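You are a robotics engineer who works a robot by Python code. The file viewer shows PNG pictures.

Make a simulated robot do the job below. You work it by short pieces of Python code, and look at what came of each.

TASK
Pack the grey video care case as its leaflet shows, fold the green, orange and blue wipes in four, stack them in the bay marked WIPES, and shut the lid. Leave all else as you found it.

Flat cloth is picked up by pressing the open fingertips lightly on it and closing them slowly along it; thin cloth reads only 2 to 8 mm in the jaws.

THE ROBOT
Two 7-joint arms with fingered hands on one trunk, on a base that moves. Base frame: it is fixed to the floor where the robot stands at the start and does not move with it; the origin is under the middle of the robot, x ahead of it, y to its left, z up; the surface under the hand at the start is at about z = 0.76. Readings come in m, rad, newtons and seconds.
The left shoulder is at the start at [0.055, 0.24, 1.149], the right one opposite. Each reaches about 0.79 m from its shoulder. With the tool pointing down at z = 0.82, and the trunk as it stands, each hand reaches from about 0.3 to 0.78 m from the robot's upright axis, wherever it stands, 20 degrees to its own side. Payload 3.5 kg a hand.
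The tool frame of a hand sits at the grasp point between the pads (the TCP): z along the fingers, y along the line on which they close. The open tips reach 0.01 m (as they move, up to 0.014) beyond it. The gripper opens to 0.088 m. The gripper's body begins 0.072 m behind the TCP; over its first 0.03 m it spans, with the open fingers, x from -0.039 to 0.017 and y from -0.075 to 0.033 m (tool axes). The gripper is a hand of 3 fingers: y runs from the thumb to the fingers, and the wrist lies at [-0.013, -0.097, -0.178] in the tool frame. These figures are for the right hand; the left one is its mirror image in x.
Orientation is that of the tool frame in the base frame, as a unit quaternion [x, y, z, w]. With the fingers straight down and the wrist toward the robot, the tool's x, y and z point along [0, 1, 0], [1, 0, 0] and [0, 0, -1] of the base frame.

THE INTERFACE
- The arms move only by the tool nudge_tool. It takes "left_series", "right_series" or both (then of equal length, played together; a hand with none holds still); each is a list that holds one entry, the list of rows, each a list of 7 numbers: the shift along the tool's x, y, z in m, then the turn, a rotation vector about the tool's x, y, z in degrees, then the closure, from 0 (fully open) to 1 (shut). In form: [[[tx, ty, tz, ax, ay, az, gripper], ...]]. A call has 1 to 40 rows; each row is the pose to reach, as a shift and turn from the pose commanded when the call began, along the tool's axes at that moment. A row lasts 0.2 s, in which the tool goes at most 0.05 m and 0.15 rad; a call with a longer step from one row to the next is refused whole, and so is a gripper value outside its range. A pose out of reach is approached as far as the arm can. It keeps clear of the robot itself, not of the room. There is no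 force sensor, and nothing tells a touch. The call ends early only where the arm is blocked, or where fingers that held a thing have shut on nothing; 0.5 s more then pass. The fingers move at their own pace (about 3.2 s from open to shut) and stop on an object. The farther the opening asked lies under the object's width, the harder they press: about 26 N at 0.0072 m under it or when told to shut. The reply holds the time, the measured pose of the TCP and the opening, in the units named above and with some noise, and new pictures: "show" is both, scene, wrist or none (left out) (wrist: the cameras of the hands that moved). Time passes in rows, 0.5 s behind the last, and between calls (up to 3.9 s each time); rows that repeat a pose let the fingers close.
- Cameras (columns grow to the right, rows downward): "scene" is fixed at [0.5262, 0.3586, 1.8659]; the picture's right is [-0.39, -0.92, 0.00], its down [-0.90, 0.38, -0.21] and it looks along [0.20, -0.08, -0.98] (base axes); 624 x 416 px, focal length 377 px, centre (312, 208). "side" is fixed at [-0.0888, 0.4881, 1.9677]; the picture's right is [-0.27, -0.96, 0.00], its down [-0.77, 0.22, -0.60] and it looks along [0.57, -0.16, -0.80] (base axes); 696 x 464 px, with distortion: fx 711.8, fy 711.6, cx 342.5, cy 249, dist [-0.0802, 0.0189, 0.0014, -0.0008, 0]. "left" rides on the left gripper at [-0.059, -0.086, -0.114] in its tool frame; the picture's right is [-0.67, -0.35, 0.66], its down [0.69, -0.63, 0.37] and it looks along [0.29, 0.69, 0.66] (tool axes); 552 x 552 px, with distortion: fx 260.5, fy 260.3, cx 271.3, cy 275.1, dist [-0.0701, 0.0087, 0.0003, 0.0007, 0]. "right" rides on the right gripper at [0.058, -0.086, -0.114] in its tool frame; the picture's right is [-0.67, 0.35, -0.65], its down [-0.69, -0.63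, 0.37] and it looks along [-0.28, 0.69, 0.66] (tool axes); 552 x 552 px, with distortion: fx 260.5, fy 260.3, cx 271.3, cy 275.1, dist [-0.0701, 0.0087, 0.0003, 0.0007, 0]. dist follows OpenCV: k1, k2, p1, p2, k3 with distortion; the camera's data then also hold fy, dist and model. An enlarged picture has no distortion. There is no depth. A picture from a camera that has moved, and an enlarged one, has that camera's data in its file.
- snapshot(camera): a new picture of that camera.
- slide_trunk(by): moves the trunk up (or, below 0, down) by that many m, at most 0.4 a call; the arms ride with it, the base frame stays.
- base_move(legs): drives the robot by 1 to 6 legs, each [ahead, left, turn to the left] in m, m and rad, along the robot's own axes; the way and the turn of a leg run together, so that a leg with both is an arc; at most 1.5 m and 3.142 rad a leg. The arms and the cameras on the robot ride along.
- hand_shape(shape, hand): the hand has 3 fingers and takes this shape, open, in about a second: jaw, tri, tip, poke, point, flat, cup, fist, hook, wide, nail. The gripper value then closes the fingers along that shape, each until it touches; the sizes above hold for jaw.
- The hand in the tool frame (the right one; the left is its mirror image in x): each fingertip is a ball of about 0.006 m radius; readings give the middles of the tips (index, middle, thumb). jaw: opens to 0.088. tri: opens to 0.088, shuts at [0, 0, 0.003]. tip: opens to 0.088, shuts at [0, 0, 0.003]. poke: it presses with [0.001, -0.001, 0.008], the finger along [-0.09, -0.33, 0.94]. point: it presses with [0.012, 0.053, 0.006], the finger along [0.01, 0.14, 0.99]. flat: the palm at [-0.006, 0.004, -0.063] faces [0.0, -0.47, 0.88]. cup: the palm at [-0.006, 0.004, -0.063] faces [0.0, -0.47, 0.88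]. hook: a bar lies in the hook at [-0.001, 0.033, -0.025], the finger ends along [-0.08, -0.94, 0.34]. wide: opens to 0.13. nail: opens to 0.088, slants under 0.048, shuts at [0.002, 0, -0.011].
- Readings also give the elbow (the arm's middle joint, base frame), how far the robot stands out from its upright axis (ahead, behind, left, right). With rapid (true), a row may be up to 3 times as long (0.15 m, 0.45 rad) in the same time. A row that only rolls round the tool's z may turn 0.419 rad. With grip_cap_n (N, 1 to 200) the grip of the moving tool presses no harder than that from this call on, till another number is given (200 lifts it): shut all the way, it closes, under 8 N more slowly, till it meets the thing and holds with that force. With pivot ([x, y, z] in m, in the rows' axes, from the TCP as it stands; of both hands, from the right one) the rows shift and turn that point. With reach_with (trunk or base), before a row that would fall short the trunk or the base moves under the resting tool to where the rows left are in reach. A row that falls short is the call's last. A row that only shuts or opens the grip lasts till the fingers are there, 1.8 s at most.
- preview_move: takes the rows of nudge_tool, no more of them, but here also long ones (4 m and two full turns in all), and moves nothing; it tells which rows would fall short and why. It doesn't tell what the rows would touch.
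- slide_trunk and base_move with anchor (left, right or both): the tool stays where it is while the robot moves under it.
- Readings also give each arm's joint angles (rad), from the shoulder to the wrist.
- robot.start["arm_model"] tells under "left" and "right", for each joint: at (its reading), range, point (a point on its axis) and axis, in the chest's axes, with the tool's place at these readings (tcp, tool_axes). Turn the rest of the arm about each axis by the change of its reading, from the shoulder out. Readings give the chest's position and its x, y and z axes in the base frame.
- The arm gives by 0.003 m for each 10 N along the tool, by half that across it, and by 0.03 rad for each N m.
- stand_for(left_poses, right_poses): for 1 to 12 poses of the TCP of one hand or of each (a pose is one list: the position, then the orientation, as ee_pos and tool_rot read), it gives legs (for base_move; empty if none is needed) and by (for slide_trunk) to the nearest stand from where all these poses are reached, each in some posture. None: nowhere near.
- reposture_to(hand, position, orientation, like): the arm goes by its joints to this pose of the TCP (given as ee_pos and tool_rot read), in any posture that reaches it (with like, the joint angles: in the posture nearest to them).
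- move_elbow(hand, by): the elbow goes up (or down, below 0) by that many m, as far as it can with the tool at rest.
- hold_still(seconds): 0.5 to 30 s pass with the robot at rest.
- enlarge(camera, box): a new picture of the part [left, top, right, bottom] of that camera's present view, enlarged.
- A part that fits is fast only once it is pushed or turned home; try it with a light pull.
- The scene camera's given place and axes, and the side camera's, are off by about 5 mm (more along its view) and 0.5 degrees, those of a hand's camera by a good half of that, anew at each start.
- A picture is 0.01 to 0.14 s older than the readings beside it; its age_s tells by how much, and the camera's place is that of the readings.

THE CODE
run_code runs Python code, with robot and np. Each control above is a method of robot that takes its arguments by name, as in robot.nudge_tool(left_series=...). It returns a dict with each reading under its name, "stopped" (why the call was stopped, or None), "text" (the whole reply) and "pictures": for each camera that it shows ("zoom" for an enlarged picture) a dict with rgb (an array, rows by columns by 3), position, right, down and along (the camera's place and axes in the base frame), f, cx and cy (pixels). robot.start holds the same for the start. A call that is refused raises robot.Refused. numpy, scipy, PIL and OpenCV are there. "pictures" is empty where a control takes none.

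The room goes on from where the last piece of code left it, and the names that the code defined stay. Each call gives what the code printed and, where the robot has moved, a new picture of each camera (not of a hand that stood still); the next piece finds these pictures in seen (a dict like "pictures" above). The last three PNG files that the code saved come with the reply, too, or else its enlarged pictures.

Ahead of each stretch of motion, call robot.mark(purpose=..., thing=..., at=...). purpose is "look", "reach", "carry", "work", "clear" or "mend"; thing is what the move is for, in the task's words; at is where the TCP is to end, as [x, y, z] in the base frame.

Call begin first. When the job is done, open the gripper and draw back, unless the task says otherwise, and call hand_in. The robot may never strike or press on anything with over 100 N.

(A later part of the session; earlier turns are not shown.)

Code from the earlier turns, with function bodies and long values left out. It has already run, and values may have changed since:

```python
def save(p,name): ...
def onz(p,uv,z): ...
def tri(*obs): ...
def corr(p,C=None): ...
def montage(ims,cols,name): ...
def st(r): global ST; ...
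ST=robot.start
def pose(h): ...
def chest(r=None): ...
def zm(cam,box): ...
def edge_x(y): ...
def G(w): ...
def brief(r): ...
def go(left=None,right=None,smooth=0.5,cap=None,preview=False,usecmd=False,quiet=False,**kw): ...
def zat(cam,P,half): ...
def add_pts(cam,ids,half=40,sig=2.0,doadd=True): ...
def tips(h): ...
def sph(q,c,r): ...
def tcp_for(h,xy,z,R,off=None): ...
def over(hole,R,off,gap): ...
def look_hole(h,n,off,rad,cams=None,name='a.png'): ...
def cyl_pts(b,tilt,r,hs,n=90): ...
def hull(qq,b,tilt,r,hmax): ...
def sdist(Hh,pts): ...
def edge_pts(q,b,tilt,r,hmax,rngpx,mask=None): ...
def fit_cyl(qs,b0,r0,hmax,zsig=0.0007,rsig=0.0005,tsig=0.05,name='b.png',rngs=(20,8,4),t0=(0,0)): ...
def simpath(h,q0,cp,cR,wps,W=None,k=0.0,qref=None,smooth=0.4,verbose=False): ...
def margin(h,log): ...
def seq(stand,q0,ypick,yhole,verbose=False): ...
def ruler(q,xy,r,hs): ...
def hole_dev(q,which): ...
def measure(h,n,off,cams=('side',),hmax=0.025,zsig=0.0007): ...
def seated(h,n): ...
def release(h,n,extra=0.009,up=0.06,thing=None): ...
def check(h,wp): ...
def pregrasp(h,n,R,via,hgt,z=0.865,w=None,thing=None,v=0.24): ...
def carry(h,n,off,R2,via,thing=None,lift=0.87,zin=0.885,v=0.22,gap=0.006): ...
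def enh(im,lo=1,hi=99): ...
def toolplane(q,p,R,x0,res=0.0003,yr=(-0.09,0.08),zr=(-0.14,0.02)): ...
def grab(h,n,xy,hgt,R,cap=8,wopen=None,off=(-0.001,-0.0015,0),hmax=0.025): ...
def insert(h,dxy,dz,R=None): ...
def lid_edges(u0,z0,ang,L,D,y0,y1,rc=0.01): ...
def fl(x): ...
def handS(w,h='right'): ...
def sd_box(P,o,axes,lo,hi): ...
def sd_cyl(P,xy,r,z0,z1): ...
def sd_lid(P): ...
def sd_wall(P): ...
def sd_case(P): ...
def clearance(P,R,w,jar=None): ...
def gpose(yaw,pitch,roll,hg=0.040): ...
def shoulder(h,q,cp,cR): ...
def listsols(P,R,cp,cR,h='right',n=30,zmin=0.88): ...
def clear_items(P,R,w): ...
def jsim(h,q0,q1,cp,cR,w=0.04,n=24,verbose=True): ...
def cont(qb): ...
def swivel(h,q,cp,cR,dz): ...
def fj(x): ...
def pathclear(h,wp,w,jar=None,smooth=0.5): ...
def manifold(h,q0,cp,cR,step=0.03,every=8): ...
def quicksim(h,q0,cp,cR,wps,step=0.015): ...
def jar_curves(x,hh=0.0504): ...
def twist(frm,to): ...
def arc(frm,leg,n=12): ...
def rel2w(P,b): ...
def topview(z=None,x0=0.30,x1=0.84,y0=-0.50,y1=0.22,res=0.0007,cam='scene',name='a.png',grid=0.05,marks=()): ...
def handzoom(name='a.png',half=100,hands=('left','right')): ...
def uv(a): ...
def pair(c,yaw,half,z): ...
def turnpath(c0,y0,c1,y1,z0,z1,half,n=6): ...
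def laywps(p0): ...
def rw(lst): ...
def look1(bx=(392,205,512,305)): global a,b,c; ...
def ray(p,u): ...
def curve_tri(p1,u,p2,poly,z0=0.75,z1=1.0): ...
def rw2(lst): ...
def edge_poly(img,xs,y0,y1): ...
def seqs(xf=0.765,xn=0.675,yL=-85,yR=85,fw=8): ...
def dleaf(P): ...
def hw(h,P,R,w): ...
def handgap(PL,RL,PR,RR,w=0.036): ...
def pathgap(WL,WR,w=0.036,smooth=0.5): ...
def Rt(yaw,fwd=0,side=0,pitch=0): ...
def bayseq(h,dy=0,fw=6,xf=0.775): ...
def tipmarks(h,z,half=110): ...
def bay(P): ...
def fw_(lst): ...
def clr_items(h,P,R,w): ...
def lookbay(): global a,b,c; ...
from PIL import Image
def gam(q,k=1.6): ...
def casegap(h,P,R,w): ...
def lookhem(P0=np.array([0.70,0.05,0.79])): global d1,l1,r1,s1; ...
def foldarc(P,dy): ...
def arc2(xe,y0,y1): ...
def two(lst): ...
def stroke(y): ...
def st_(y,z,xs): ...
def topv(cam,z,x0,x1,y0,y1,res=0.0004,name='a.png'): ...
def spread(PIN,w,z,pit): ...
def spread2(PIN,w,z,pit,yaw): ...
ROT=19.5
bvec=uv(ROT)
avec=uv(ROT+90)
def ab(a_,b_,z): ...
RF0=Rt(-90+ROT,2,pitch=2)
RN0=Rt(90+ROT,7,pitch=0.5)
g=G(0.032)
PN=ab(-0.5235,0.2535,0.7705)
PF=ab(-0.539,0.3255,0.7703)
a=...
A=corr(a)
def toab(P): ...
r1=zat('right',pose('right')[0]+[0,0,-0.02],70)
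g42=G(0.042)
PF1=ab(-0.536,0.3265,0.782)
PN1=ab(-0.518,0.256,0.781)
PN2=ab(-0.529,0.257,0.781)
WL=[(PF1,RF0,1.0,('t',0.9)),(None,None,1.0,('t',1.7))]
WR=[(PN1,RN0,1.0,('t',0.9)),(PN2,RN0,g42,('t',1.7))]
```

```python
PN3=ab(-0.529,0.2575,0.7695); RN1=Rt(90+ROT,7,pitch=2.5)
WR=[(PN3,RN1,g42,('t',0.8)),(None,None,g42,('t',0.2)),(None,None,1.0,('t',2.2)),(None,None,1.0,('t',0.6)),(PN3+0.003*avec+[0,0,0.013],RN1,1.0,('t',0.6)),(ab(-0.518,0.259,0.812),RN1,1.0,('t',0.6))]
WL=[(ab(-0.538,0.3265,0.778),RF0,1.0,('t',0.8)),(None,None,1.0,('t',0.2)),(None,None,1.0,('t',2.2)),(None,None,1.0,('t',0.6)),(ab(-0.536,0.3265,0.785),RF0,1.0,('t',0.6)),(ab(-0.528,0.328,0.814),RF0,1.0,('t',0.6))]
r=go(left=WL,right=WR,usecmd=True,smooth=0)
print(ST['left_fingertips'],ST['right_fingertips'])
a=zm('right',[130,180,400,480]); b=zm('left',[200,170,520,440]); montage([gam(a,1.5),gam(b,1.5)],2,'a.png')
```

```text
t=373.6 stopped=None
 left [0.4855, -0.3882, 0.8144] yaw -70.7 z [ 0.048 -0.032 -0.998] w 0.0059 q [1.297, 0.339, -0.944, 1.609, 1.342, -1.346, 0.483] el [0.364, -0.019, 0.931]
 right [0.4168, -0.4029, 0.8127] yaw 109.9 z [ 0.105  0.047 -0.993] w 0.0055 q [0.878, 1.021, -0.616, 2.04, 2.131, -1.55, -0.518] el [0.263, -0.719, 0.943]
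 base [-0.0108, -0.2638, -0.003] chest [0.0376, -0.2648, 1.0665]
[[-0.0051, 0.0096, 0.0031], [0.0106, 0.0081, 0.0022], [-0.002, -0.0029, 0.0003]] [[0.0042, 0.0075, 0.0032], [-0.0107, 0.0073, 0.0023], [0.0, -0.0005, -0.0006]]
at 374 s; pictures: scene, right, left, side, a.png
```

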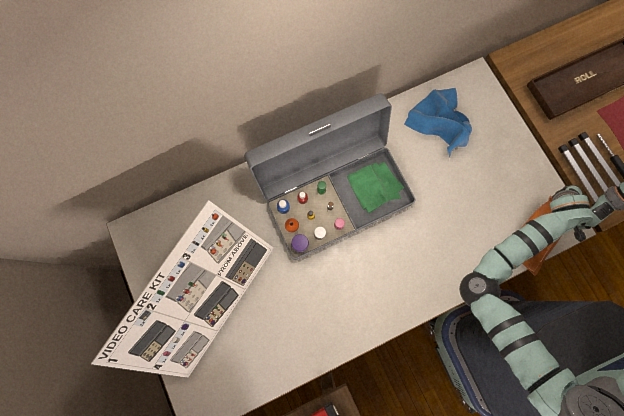

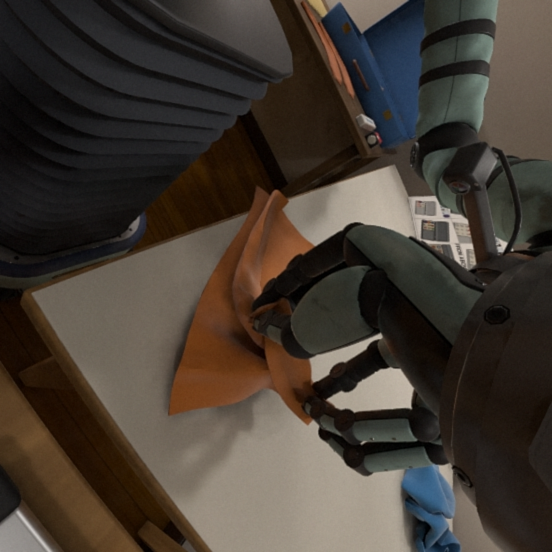

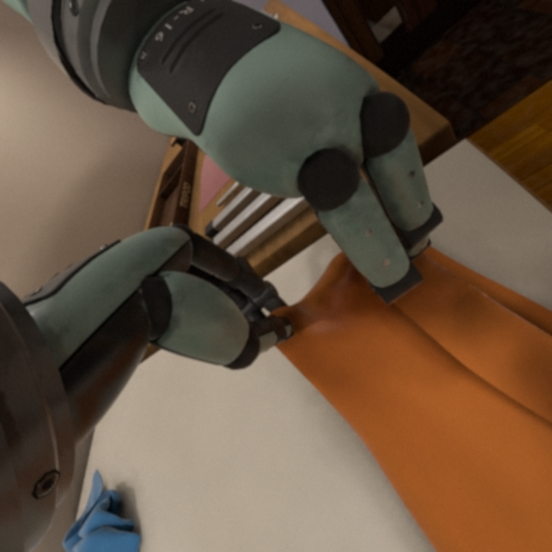

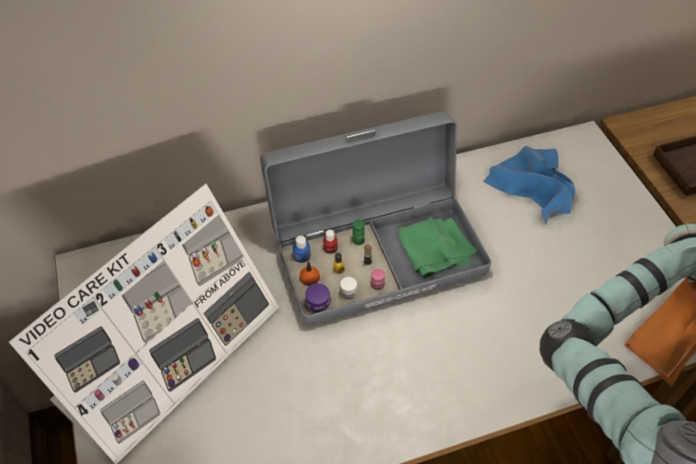

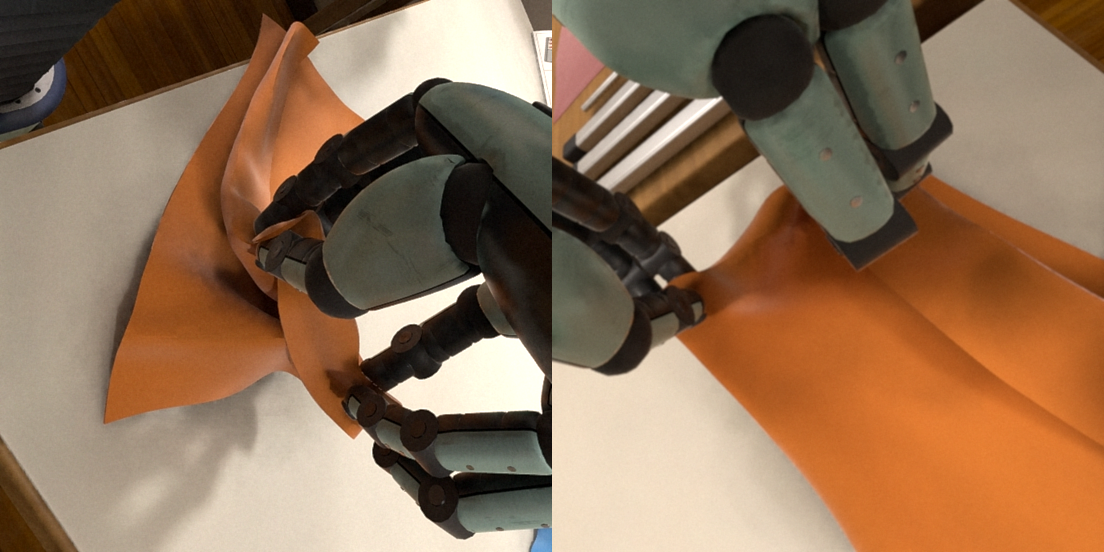

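```python
A=corr(a)
for n,u in (('corner',(105,422)),('near edge',(120,345)),('near edge2',(150,250)),('near edge3',(200,140)),('end edge',(200,402))):
    print(n,toab(onz(A,u,0.763)))
print('TCP R',toab(pose('right')[0]),'TCP L',toab(pose('left')[0]))
r1=zat('right',pose('right')[0]+[0,0,-0.02],90); Image.fromarray(gam(r1,1.7)).save('a.png')
topview(0.764,0.27,0.56,-0.48,-0.15,0.0005,'side','b.png')
```

```text
corner [-0.5784  0.2619  0.763 ]
near edge [-0.5576  0.251   0.763 ]
near edge2 [-0.5239  0.2388  0.763 ]
near edge3 [-0.4657  0.2257  0.763 ]
end edge [-0.555   0.2917  0.763 ]
TCP R [-0.5189  0.2584  0.8127] TCP L [-0.528   0.3281  0.8144]
at 374 s; pictures: a.png, b.png
```

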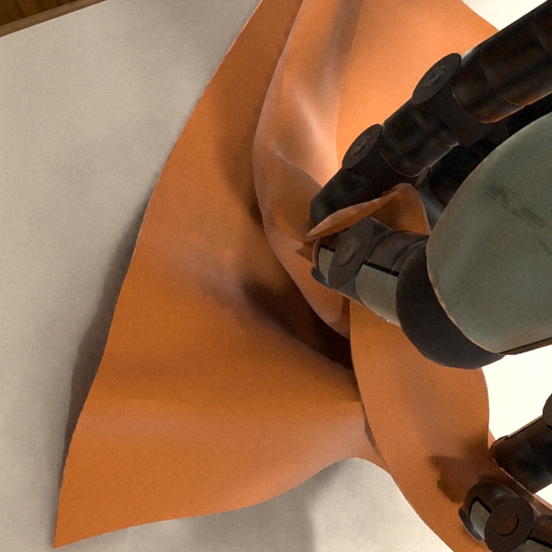

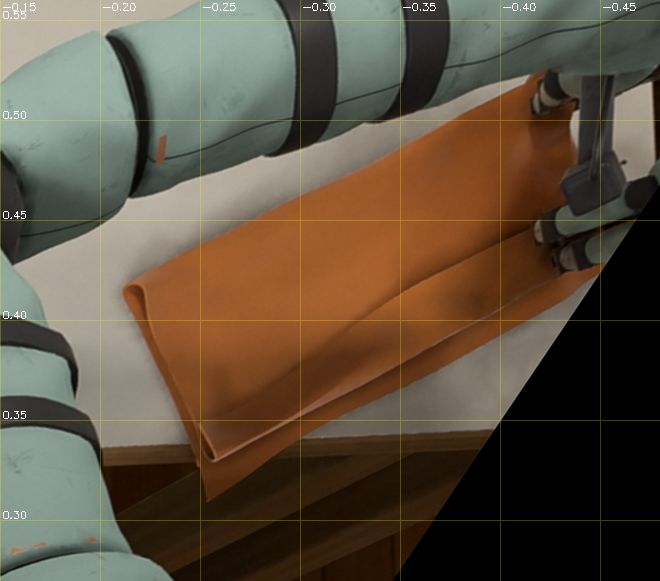

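```python
g47=G(0.047); RN1=Rt(90+ROT,6,pitch=5)
PF1=ab(-0.536,0.3275,0.778); PN1=ab(-0.519,0.2615,0.786); PN2=ab(-0.538,0.263,0.785)
WL=[(PF1,RF0,1.0,('t',0.9)),(None,None,1.0,('t',1.9))]
WR=[(PN1,RN1,1.0,('t',0.9)),(PN2,RN1,g47,('t',1.9))]
print(handgap(PF1,RF0,PN2,RN1,0.047))
r=go(left=WL,right=WR,usecmd=True,smooth=0.1)
Image.fromarray(np.clip(tipmarks('right',0.764,100)*1.5,0,255).astype(np.uint8)).save('a.png')
print([toab(t) for t in tips('right')])
```

```text
0.012772893368671144
t=376.9 stopped=None
 left [0.488, -0.3961, 0.7786] yaw -70.7 z [ 0.048 -0.032 -0.998] w 0.0059 q [1.248, 0.295, -0.972, 1.532, 1.269, -1.267, 0.414] el [0.355, -0.028, 0.914]
 right [0.4269, -0.4203, 0.7856] yaw 109.9 z [ 0.074  0.088 -0.993] w 0.0441 q [0.806, 1.007, -0.593, 1.936, 2.169, -1.545, -0.667] el [0.251, -0.721, 0.93]
 base [-0.0108, -0.2639, -0.003] chest [0.0376, -0.265, 1.0665]
[array([-0.5094,  0.2569,  0.7833]), array([-0.51  ,  0.2711,  0.7843]), array([-0.5674,  0.2636,  0.7817])]
at 377 s; pictures: scene, right, left, side, a.png
```

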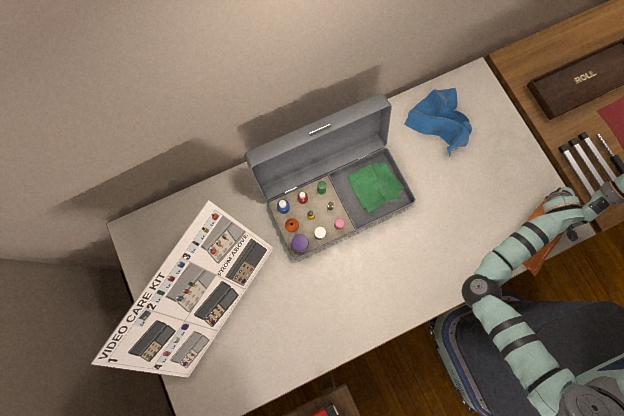

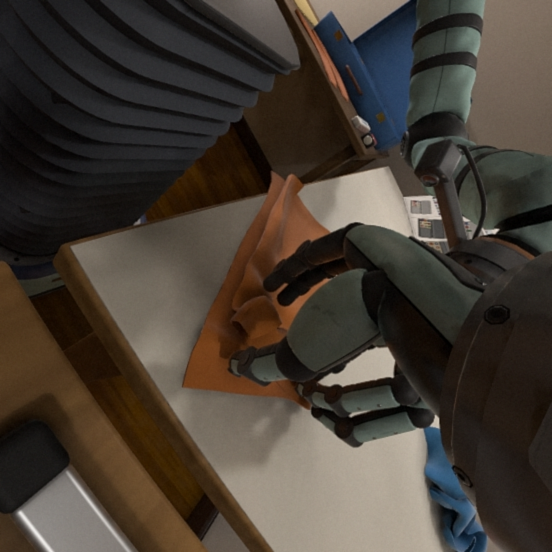

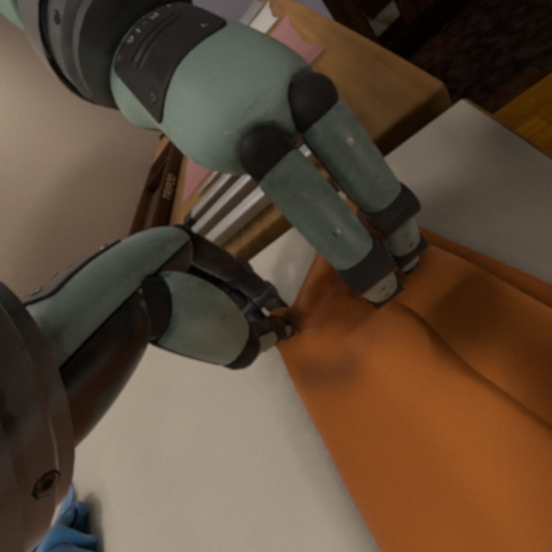

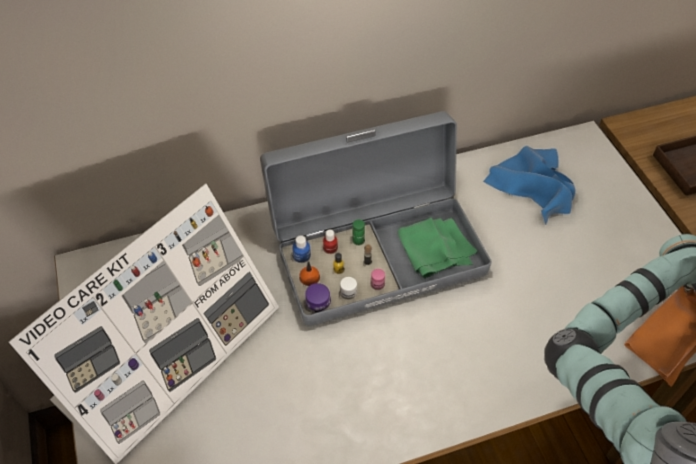

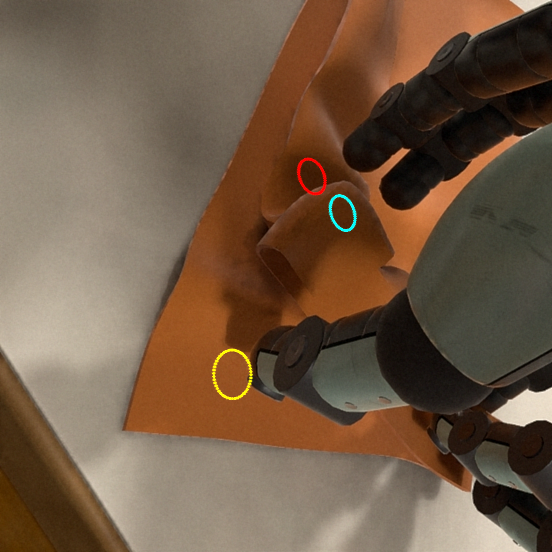

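```python
RN2=Rt(90+ROT,6,pitch=6.5); PN3=ab(-0.538,0.262,0.7688)
r=go(right=[(PN3,RN2,g47,('t',1.0))],usecmd=True,smooth=0.2)
print([toab(t) for t in tips('right')])
r1=zat('right',pose('right')[0],80); Image.fromarray(gam(r1,1.8)).save('a.png')
```

```text
t=378.5 stopped=None
 left [0.4875, -0.3961, 0.7782] yaw -70.7 z [ 0.048 -0.032 -0.998] w 0.0059 q [1.248, 0.293, -0.974, 1.527, 1.269, -1.265, 0.41] el [0.355, -0.028, 0.914]
 right [0.4259, -0.4203, 0.7722] yaw 110.2 z [ 0.067  0.105 -0.992] w 0.0464 q [0.777, 0.986, -0.593, 1.906, 2.162, -1.534, -0.717] el [0.246, -0.719, 0.921]
 base [-0.0108, -0.2639, -0.003] chest [0.0365, -0.2646, 1.0667]
[array([-0.5091,  0.2558,  0.7704]), array([-0.5077,  0.2699,  0.7715]), array([-0.5676,  0.2622,  0.7671])]
at 378 s; pictures: scene, right, side, a.png
```

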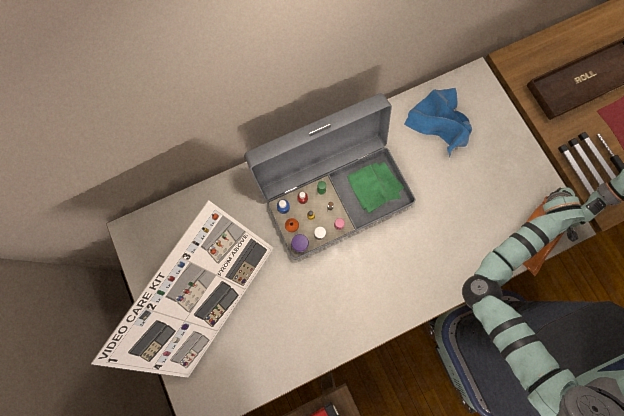

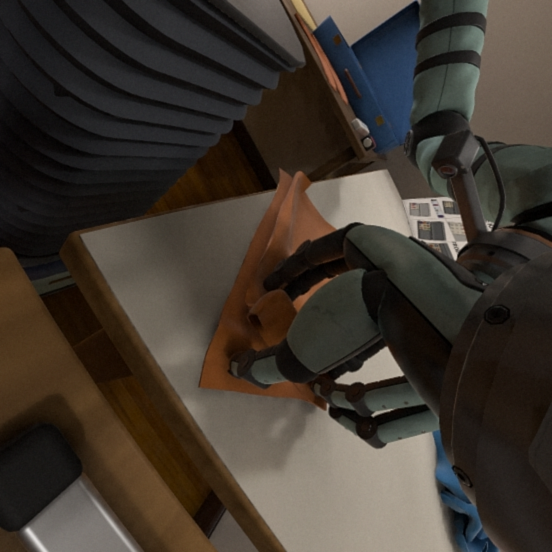

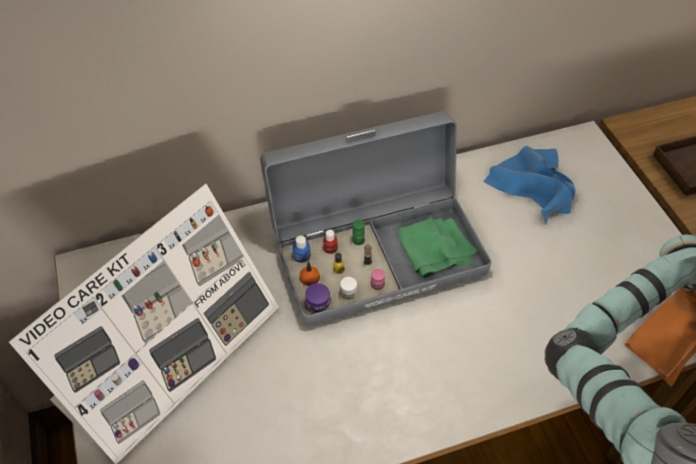

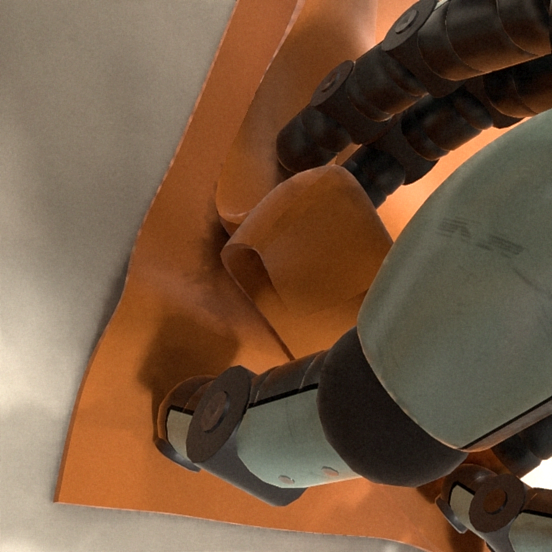

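```python
RN3=Rt(90+ROT,6,pitch=11); PN4=ab(-0.5195,0.262,0.7688)
WR=[(PN4,RN3,G(0.004),('t',2.2)),(None,None,1.0,('t',0.4)),(None,None,1.0,('t',0.6)),(PN4+0.002*avec+[0,0,0.014],RN3,1.0,('t',0.6)),(ab(-0.51,0.262,0.812),Rt(90+ROT,6,pitch=5),1.0,('t',0.6))]
WL=[(None,None,1.0,('t',2.2)),(None,None,1.0,('t',0.4)),(None,None,1.0,('t',0.6)),(ab(-0.534,0.3275,0.787),RF0,1.0,('t',0.6)),(ab(-0.524,0.3285,0.818),RF0,1.0,('t',0.6))]
r=go(left=WL,right=WR,usecmd=True,smooth=0)
print(ST['left_fingertips'],ST['right_fingertips'])
a=zm('right',[130,180,400,480]); b=zm('left',[200,170,520,440]); montage([gam(a,1.5),gam(b,1.5)],2,'a.png')
```

```text
t=383.5 stopped=None
 left [0.4844, -0.384, 0.8179] yaw -70.7 z [ 0.048 -0.032 -0.998] w 0.0059 q [1.299, 0.354, -0.944, 1.628, 1.351, -1.353, 0.494] el [0.365, -0.015, 0.933]
 right [0.4171, -0.3948, 0.8121] yaw 110.1 z [ 0.073  0.09  -0.993] w 0.007 q [0.881, 1.005, -0.627, 2.009, 2.164, -1.525, -0.55] el [0.266, -0.716, 0.94]
 base [-0.0108, -0.2638, -0.003] chest [0.0376, -0.2646, 1.0665]
[[-0.0051, 0.0096, 0.0031], [0.0106, 0.0081, 0.0022], [-0.002, -0.0029, 0.0003]] [[0.0052, 0.0089, 0.0021], [-0.0099, 0.0086, 0.0017], [-0.0005, -0.0014, 0.0004]]
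at 384 s; pictures: scene, right, left, side, a.png
```

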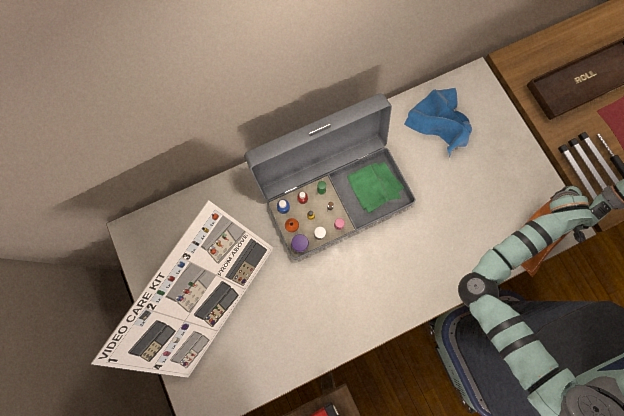

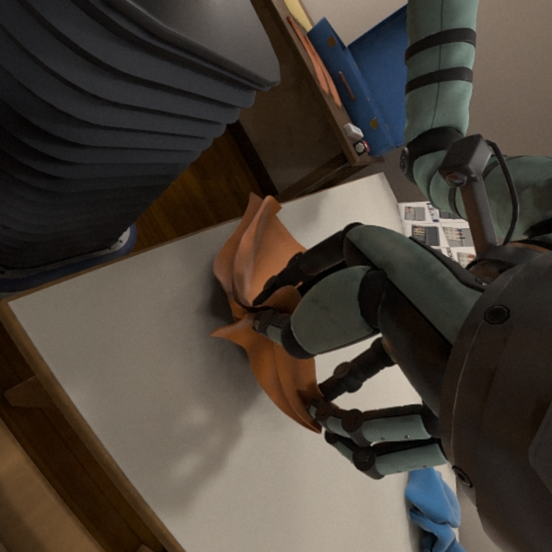

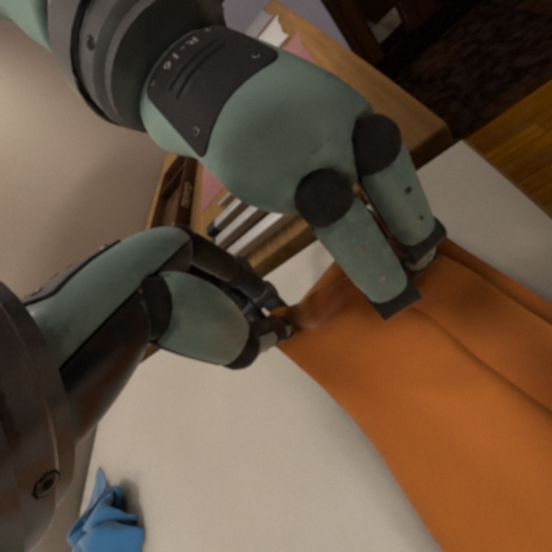

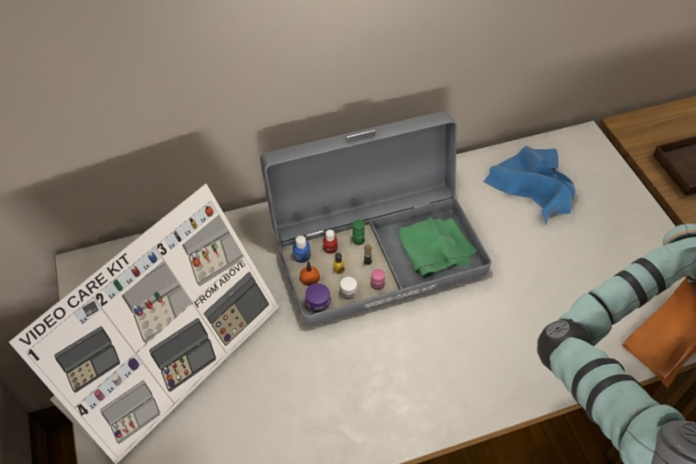

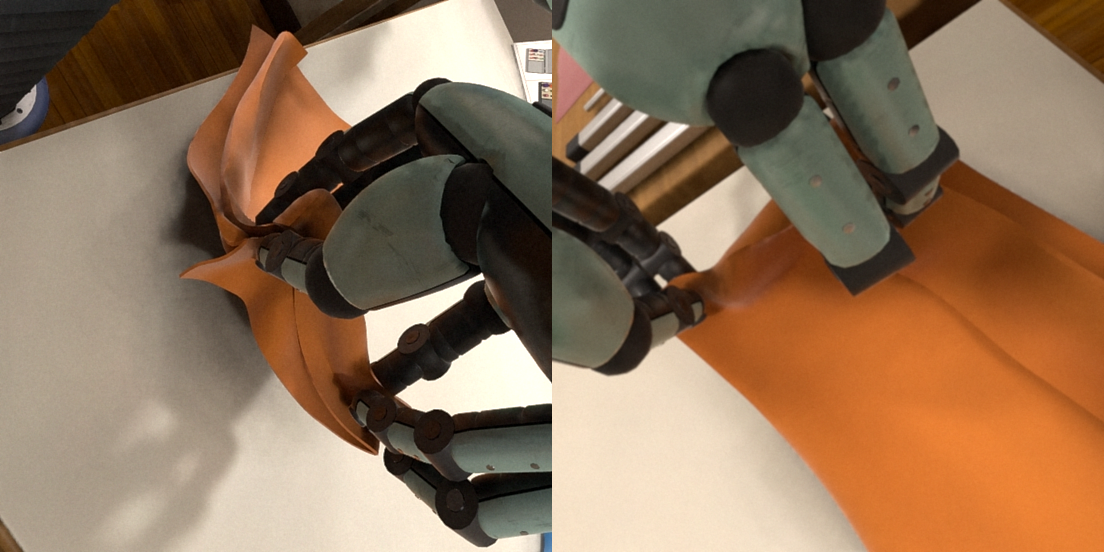

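```python
SP=0.068
def fw2(lst,sp=None):
    sp=sp or SP; L=[];R=[]
    for xc,y,z,tl,dyw,rot,dzf,dyf,t in lst:
        e=(uv(rot)*sp+uv(rot+90)*dyf+np.array([0,0,dzf]))/2
        c=np.array([xc,y,z])
        L.append((c+e,Rt(-90+dyw+rot,tl,pitch=2),None,('t',t)))
        R.append((c-e,Rt(90+rot,tl+5,pitch=3),None,('t',t)))
    return L,R
WL,WR=fw2([(0.452,-0.33,0.90,3,0,14,0.012,-0.008,1.3),(0.49,-0.27,1.02,5,3,2,0.016,0,1.7)])
check('left',WL); check('right',WR); print(pathgap(WL,WR,0.006))
robot.mark(purpose='carry',thing='orange wipe',at=[0.77,-0.05,0.99])
r=go(left=WL,right=WR,usecmd=True)
```

```text
sim [ 1.61  0.69 -0.69  1.58  2.13 -1.7   0.19] err 0.0 (0.73, 5) elbow zmin 0.937
sim [ 1.56  0.84 -0.74  1.92  2.1  -1.55  0.19] err 0.0 (0.43, 4) elbow zmin 0.942
0.0125
t=388.0 stopped=None
 left [0.524, -0.2686, 1.0275] yaw -85.1 z [ 0.089 -0.034 -0.995] w 0.0059 q [1.606, 0.682, -0.681, 1.59, 2.124, -1.71, 0.216] el [0.387, 0.053, 1.061]
 right [0.4563, -0.272, 1.0125] yaw 92.9 z [ 0.17   0.058 -0.984] w 0.007 q [1.559, 0.857, -0.74, 1.939, 2.115, -1.536, 0.187] el [0.369, -0.629, 1.065]
 base [-0.0108, -0.2638, -0.003] chest [0.0383, -0.2638, 1.0666]
at 388 s; pictures: scene, right, left, side
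```

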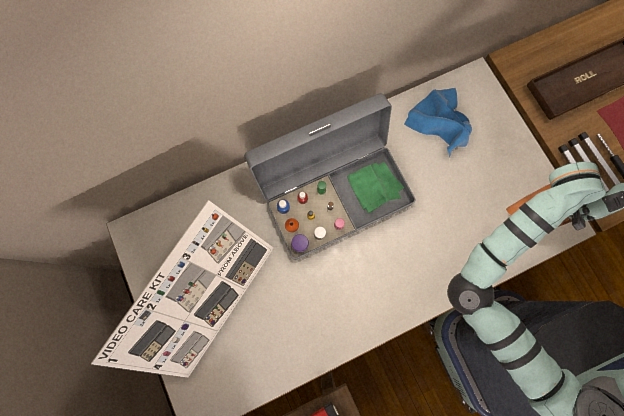

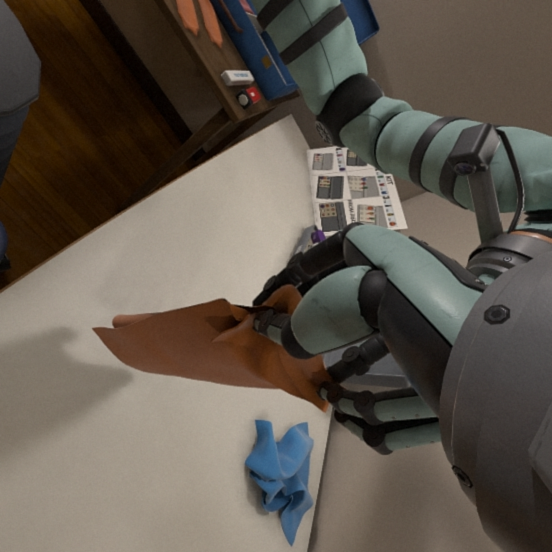

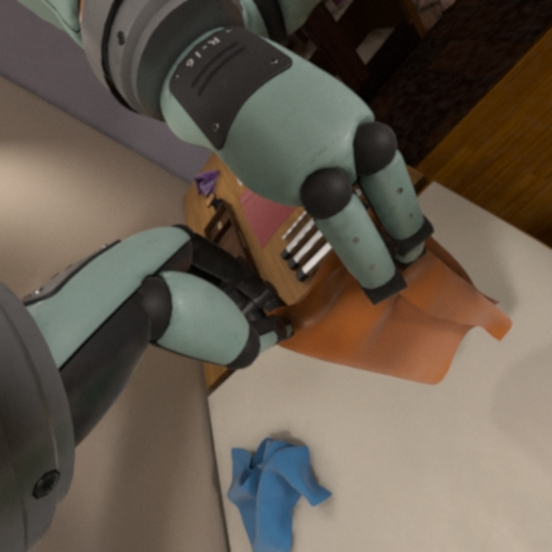

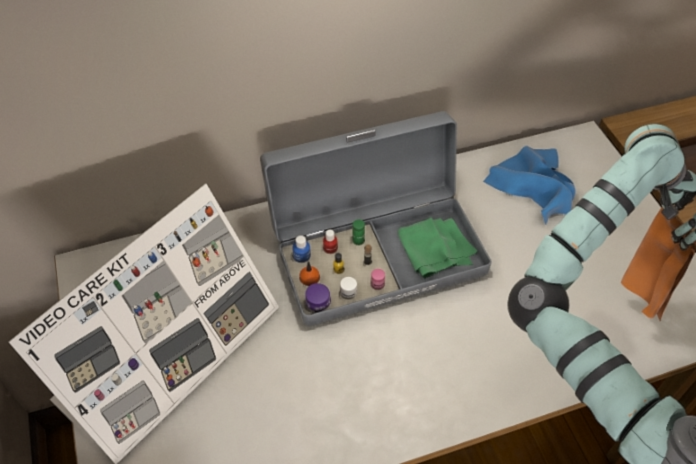

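```python
r=robot.base_move(legs=[[0.083,0.248,0.003]]); st(r); brief(r)
cen=(pose('left')[0]+pose('right')[0])/2
c=zat('side',cen-[0,0,0.12],90); save(c,'c.png')
lq=zm('left',[380,240,552,410]); rq=zm('right',[70,260,240,430]); montage([gam(lq,1.5),gam(rq,1.8)],2,'b.png')
```

```text
t=391.8 stopped=None
 left [0.6066, -0.0151, 1.0273] yaw -84.7 z [ 0.09  -0.034 -0.995] w 0.0059 q [1.606, 0.682, -0.681, 1.588, 2.124, -1.71, 0.216] el [0.467, 0.305, 1.061]
 right [0.5389, -0.019, 1.0126] yaw 93.2 z [ 0.17   0.058 -0.984] w 0.007 q [1.559, 0.855, -0.74, 1.937, 2.115, -1.538, 0.187] el [0.453, -0.377, 1.065]
 base [0.0762, -0.0185, 0.005] chest [0.1207, -0.013, 1.0666]
at 394 s; pictures: scene, right, left, side, c.png, b.png
```

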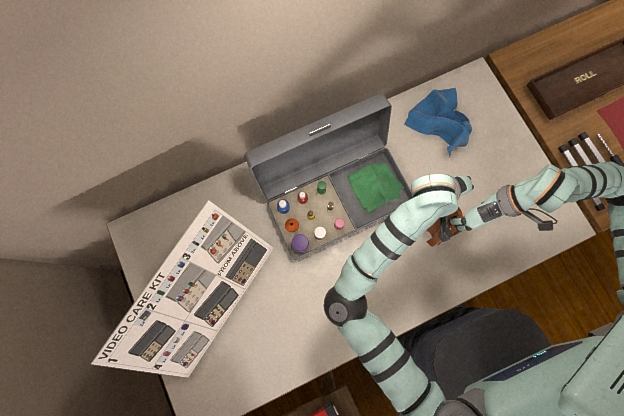

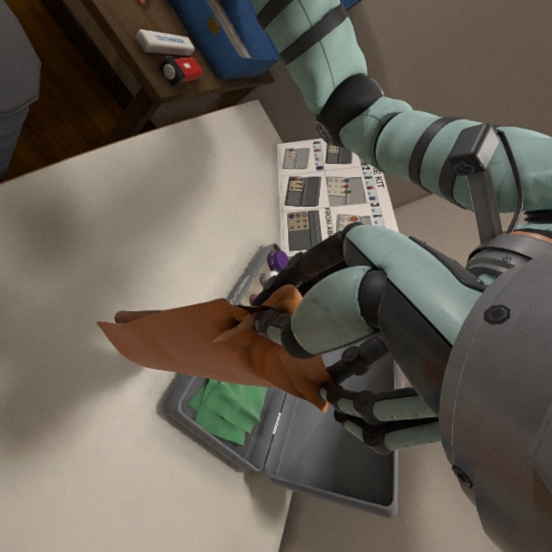

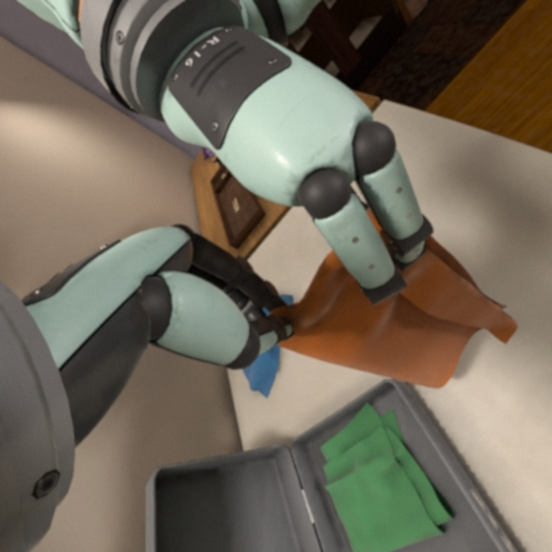

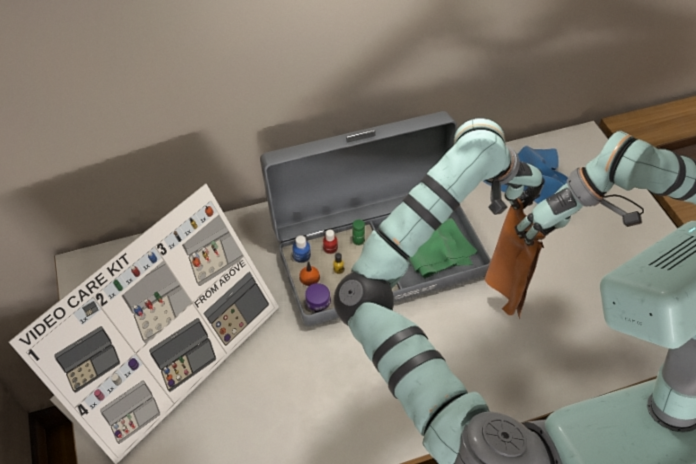

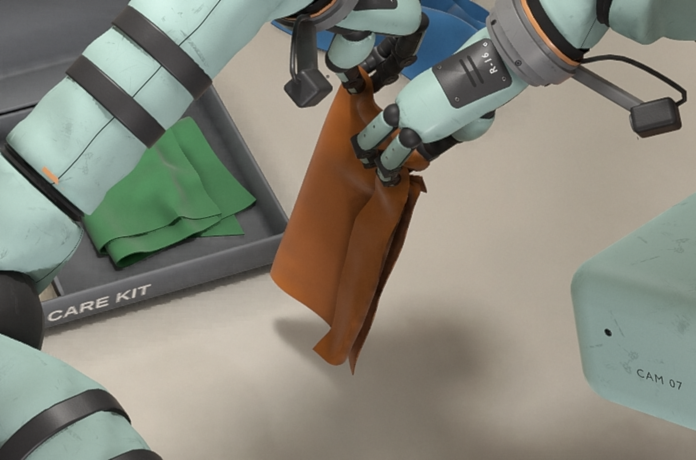

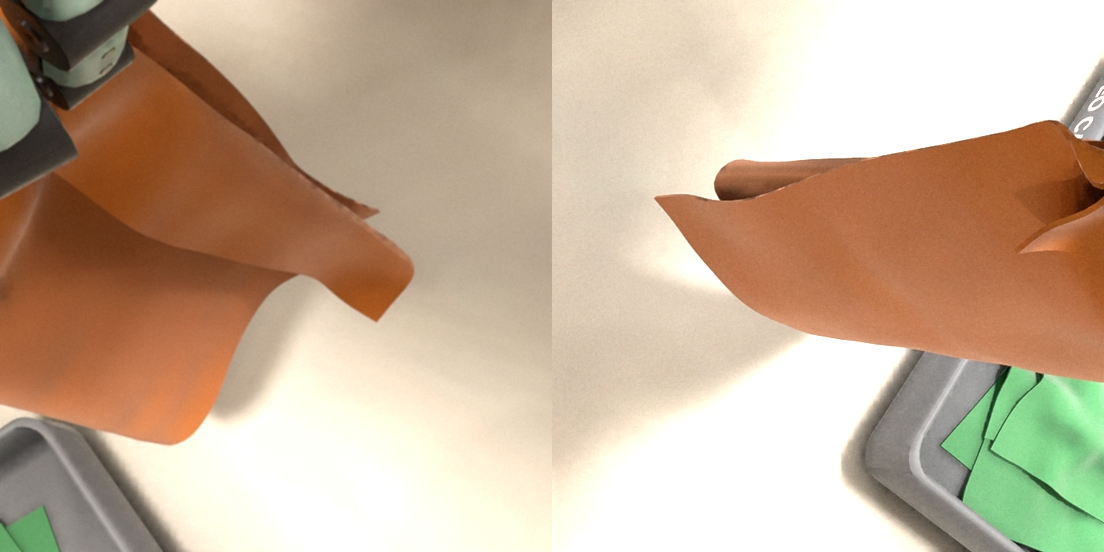

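```python
Cs=corr(c); LQ=corr(lq); RQ=corr(rq)
print('near',tri((Cs,(353,375)),(LQ,(379,211))),tri((Cs,(353,375)),(RQ,(103,197))))
print('hem corner',tri((Cs,(313,348)),(LQ,(377,321))))
print('far',tri((Cs,(272,277)),(LQ,(180,443))))
print(np.round(cen,4))
```

```text
near (array([ 0.5032, -0.0158,  0.8084]), [0.005, 0.005]) (array([ 0.5012, -0.0121,  0.8074]), [0.0031, 0.0031])
hem corner (array([0.5275, 0.0106, 0.8191]), [0.0026, 0.0026])
far (array([0.6002, 0.013 , 0.8113]), [0.0018, 0.0018])
[ 0.5728 -0.017   1.02  ]
at 394 s; pictures: none, as the robot has not moved
```

```python
B1=[(0.68,-0.05,1.03,11,7,0,0.018,0,1.1),(0.734,-0.062,1.02,17,12,-3,0.021,0,0.9),(0.735,-0.06,0.996,17,12,-3,0.021,0,0.5)]
B2=[(0.738,0.0,0.98,16,11,0,0.019,0.003,1.0),(0.741,0.05,0.942,15,10,2.5,0.017,0.005,0.9),(0.743,0.09,0.908,14,9,2.5,0.015,0.006,0.8),(0.744,0.122,0.89,13,9,2.5,0.014,0.007,0.8)]
B3=[(0.744,0.10,0.86,13,9,2.5,0.014,0,0.8),(0.742,0.03,0.82,13,9,2.5,0.004,-0.014,1.0)]
WL,WR=fw2(B1+B2+B3)
cp,cR=chest()
for h,W in (('left',WL),('right',WR)):
    q,worst,log=simpath(h,np.array(ST[h+'_joint angles']),cp,cR,W)
    print(h,round(worst,4),margin(h,log),'min j4',round(min(l[0][3] for l in log),2))
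print([round(handgap(l[0],l[1],r_[0],r_[1],0.006),3) for l,r_ in zip(WL,WR)])
WL,WR=fw2(B1); r=go(left=WL,right=WR)
lookbay()
```

```text
left 0.0 (0.62, 4) min j4 0.66
right 0.0 (0.59, 4) min j4 0.89
[0.015, 0.014, 0.014, 0.014, 0.015, 0.015, 0.015, 0.014, 0.012]
t=397.4 stopped=None
 left [0.7686, -0.0631, 1.0067] yaw -82.1 z [ 0.294 -0.037 -0.955] w 0.0059 q [1.791, 0.321, -0.644, 0.721, 1.801, -1.473, -0.442] el [0.478, 0.185, 1.085]
 right [0.7008, -0.0598, 0.986] yaw 88.3 z [ 0.378  0.051 -0.925] w 0.007 q [1.484, 0.752, -0.675, 1.484, 1.892, -1.463, -0.298] el [0.459, -0.358, 1.034]
 base [0.0762, -0.0186, 0.005] chest [0.121, -0.0145, 1.0665]
at 398 s; pictures: scene, right, left, side, c.png, a.png
```

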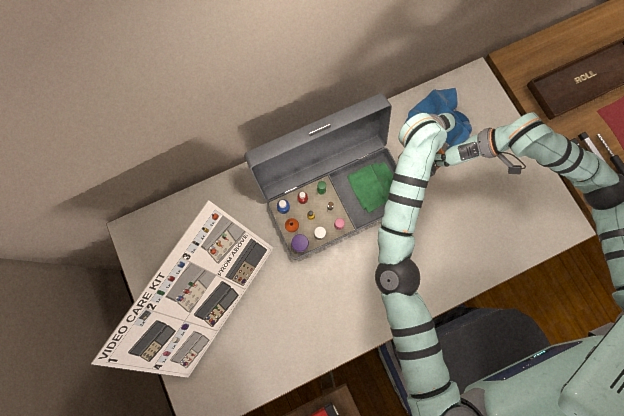

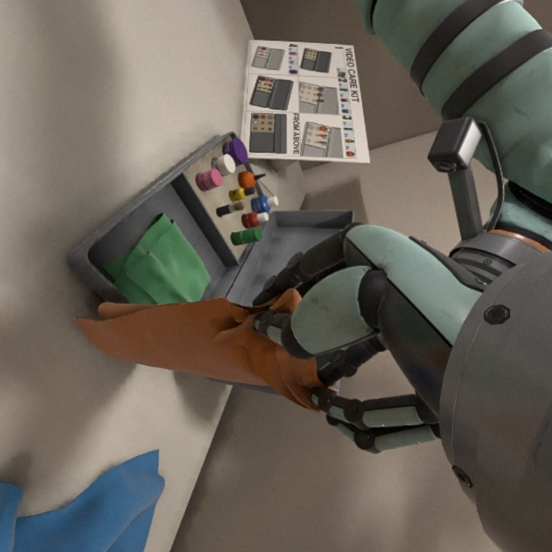

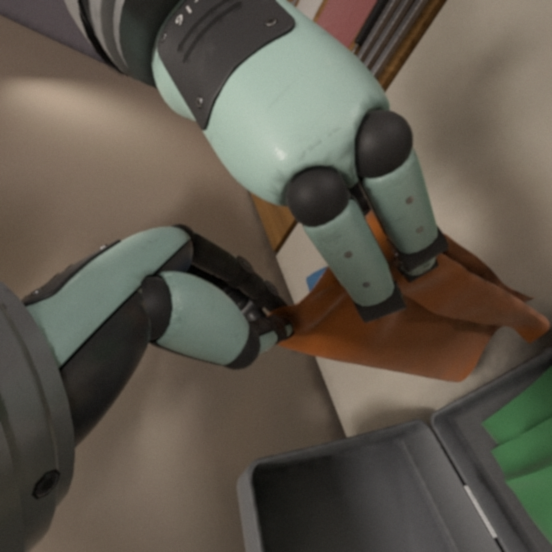

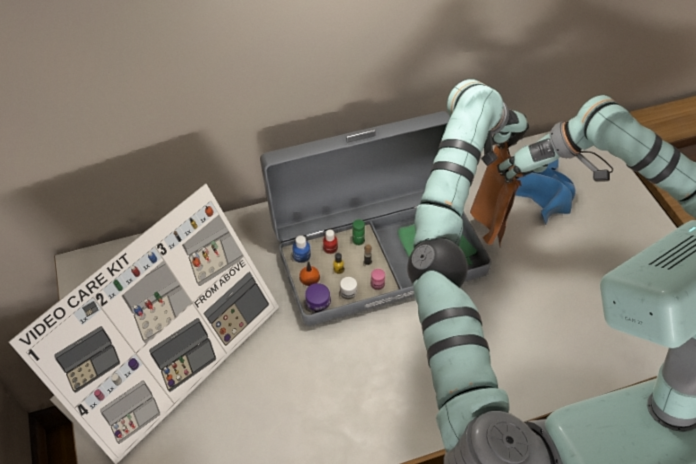

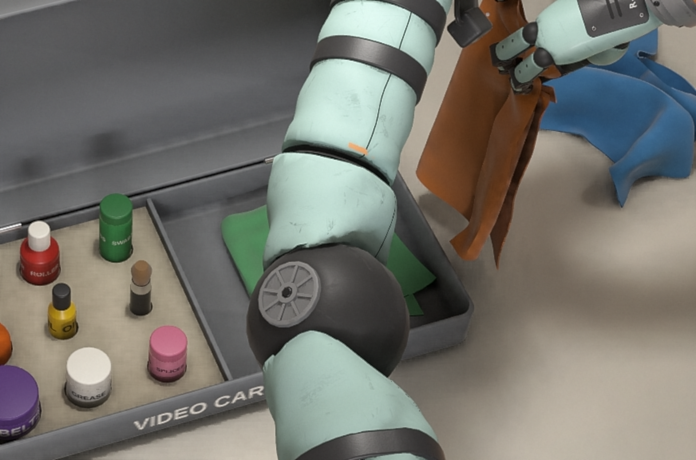

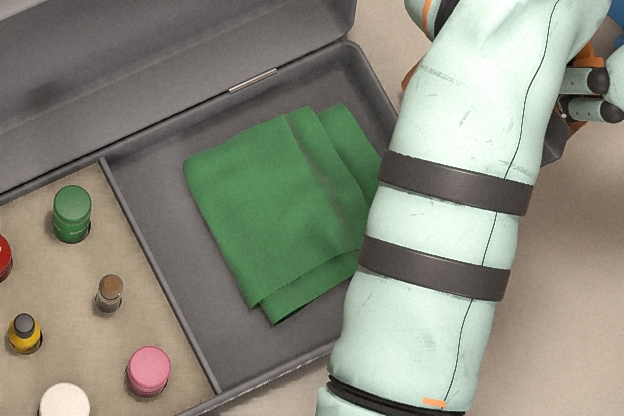

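```python
B2=[(0.735,-0.045,0.988,17,12,-2,0.020,0.001,0.4),(0.738,0.0,0.976,16,11,0,0.019,0.003,0.8),(0.741,0.05,0.94,15,10,2.5,0.017,0.005,0.9),(0.743,0.09,0.908,14,9,2.5,0.015,0.006,0.8),(0.744,0.115,0.892,13,9,2.5,0.014,0.007,0.7)]
WL,WR=fw2(B2)
robot.mark(purpose='work',thing='orange wipe',at=[0.775,0.03,0.82])
r=go(left=WL,right=WR,usecmd=True)
lookbay(); c2=zm('side',[405,200,500,285]); save(c2,'b.png')
```

```text
t=402.7 stopped=None
 left [0.7778, 0.1193, 0.9] yaw -79.3 z [ 0.231 -0.035 -0.972] w 0.0059 q [1.421, 0.616, -0.529, 0.941, 1.904, -1.541, -0.606] el [0.459, 0.306, 1.004]
 right [0.7105, 0.1082, 0.8857] yaw 93.2 z [ 0.309  0.055 -0.95 ] w 0.007 q [1.578, 0.243, -0.803, 0.955, 1.695, -1.285, -0.508] el [0.472, -0.203, 1.009]
 base [0.0762, -0.0186, 0.005] chest [0.1211, -0.0132, 1.0665]
at 403 s; pictures: scene, right, left, side, c.png, a.png, b.png
```

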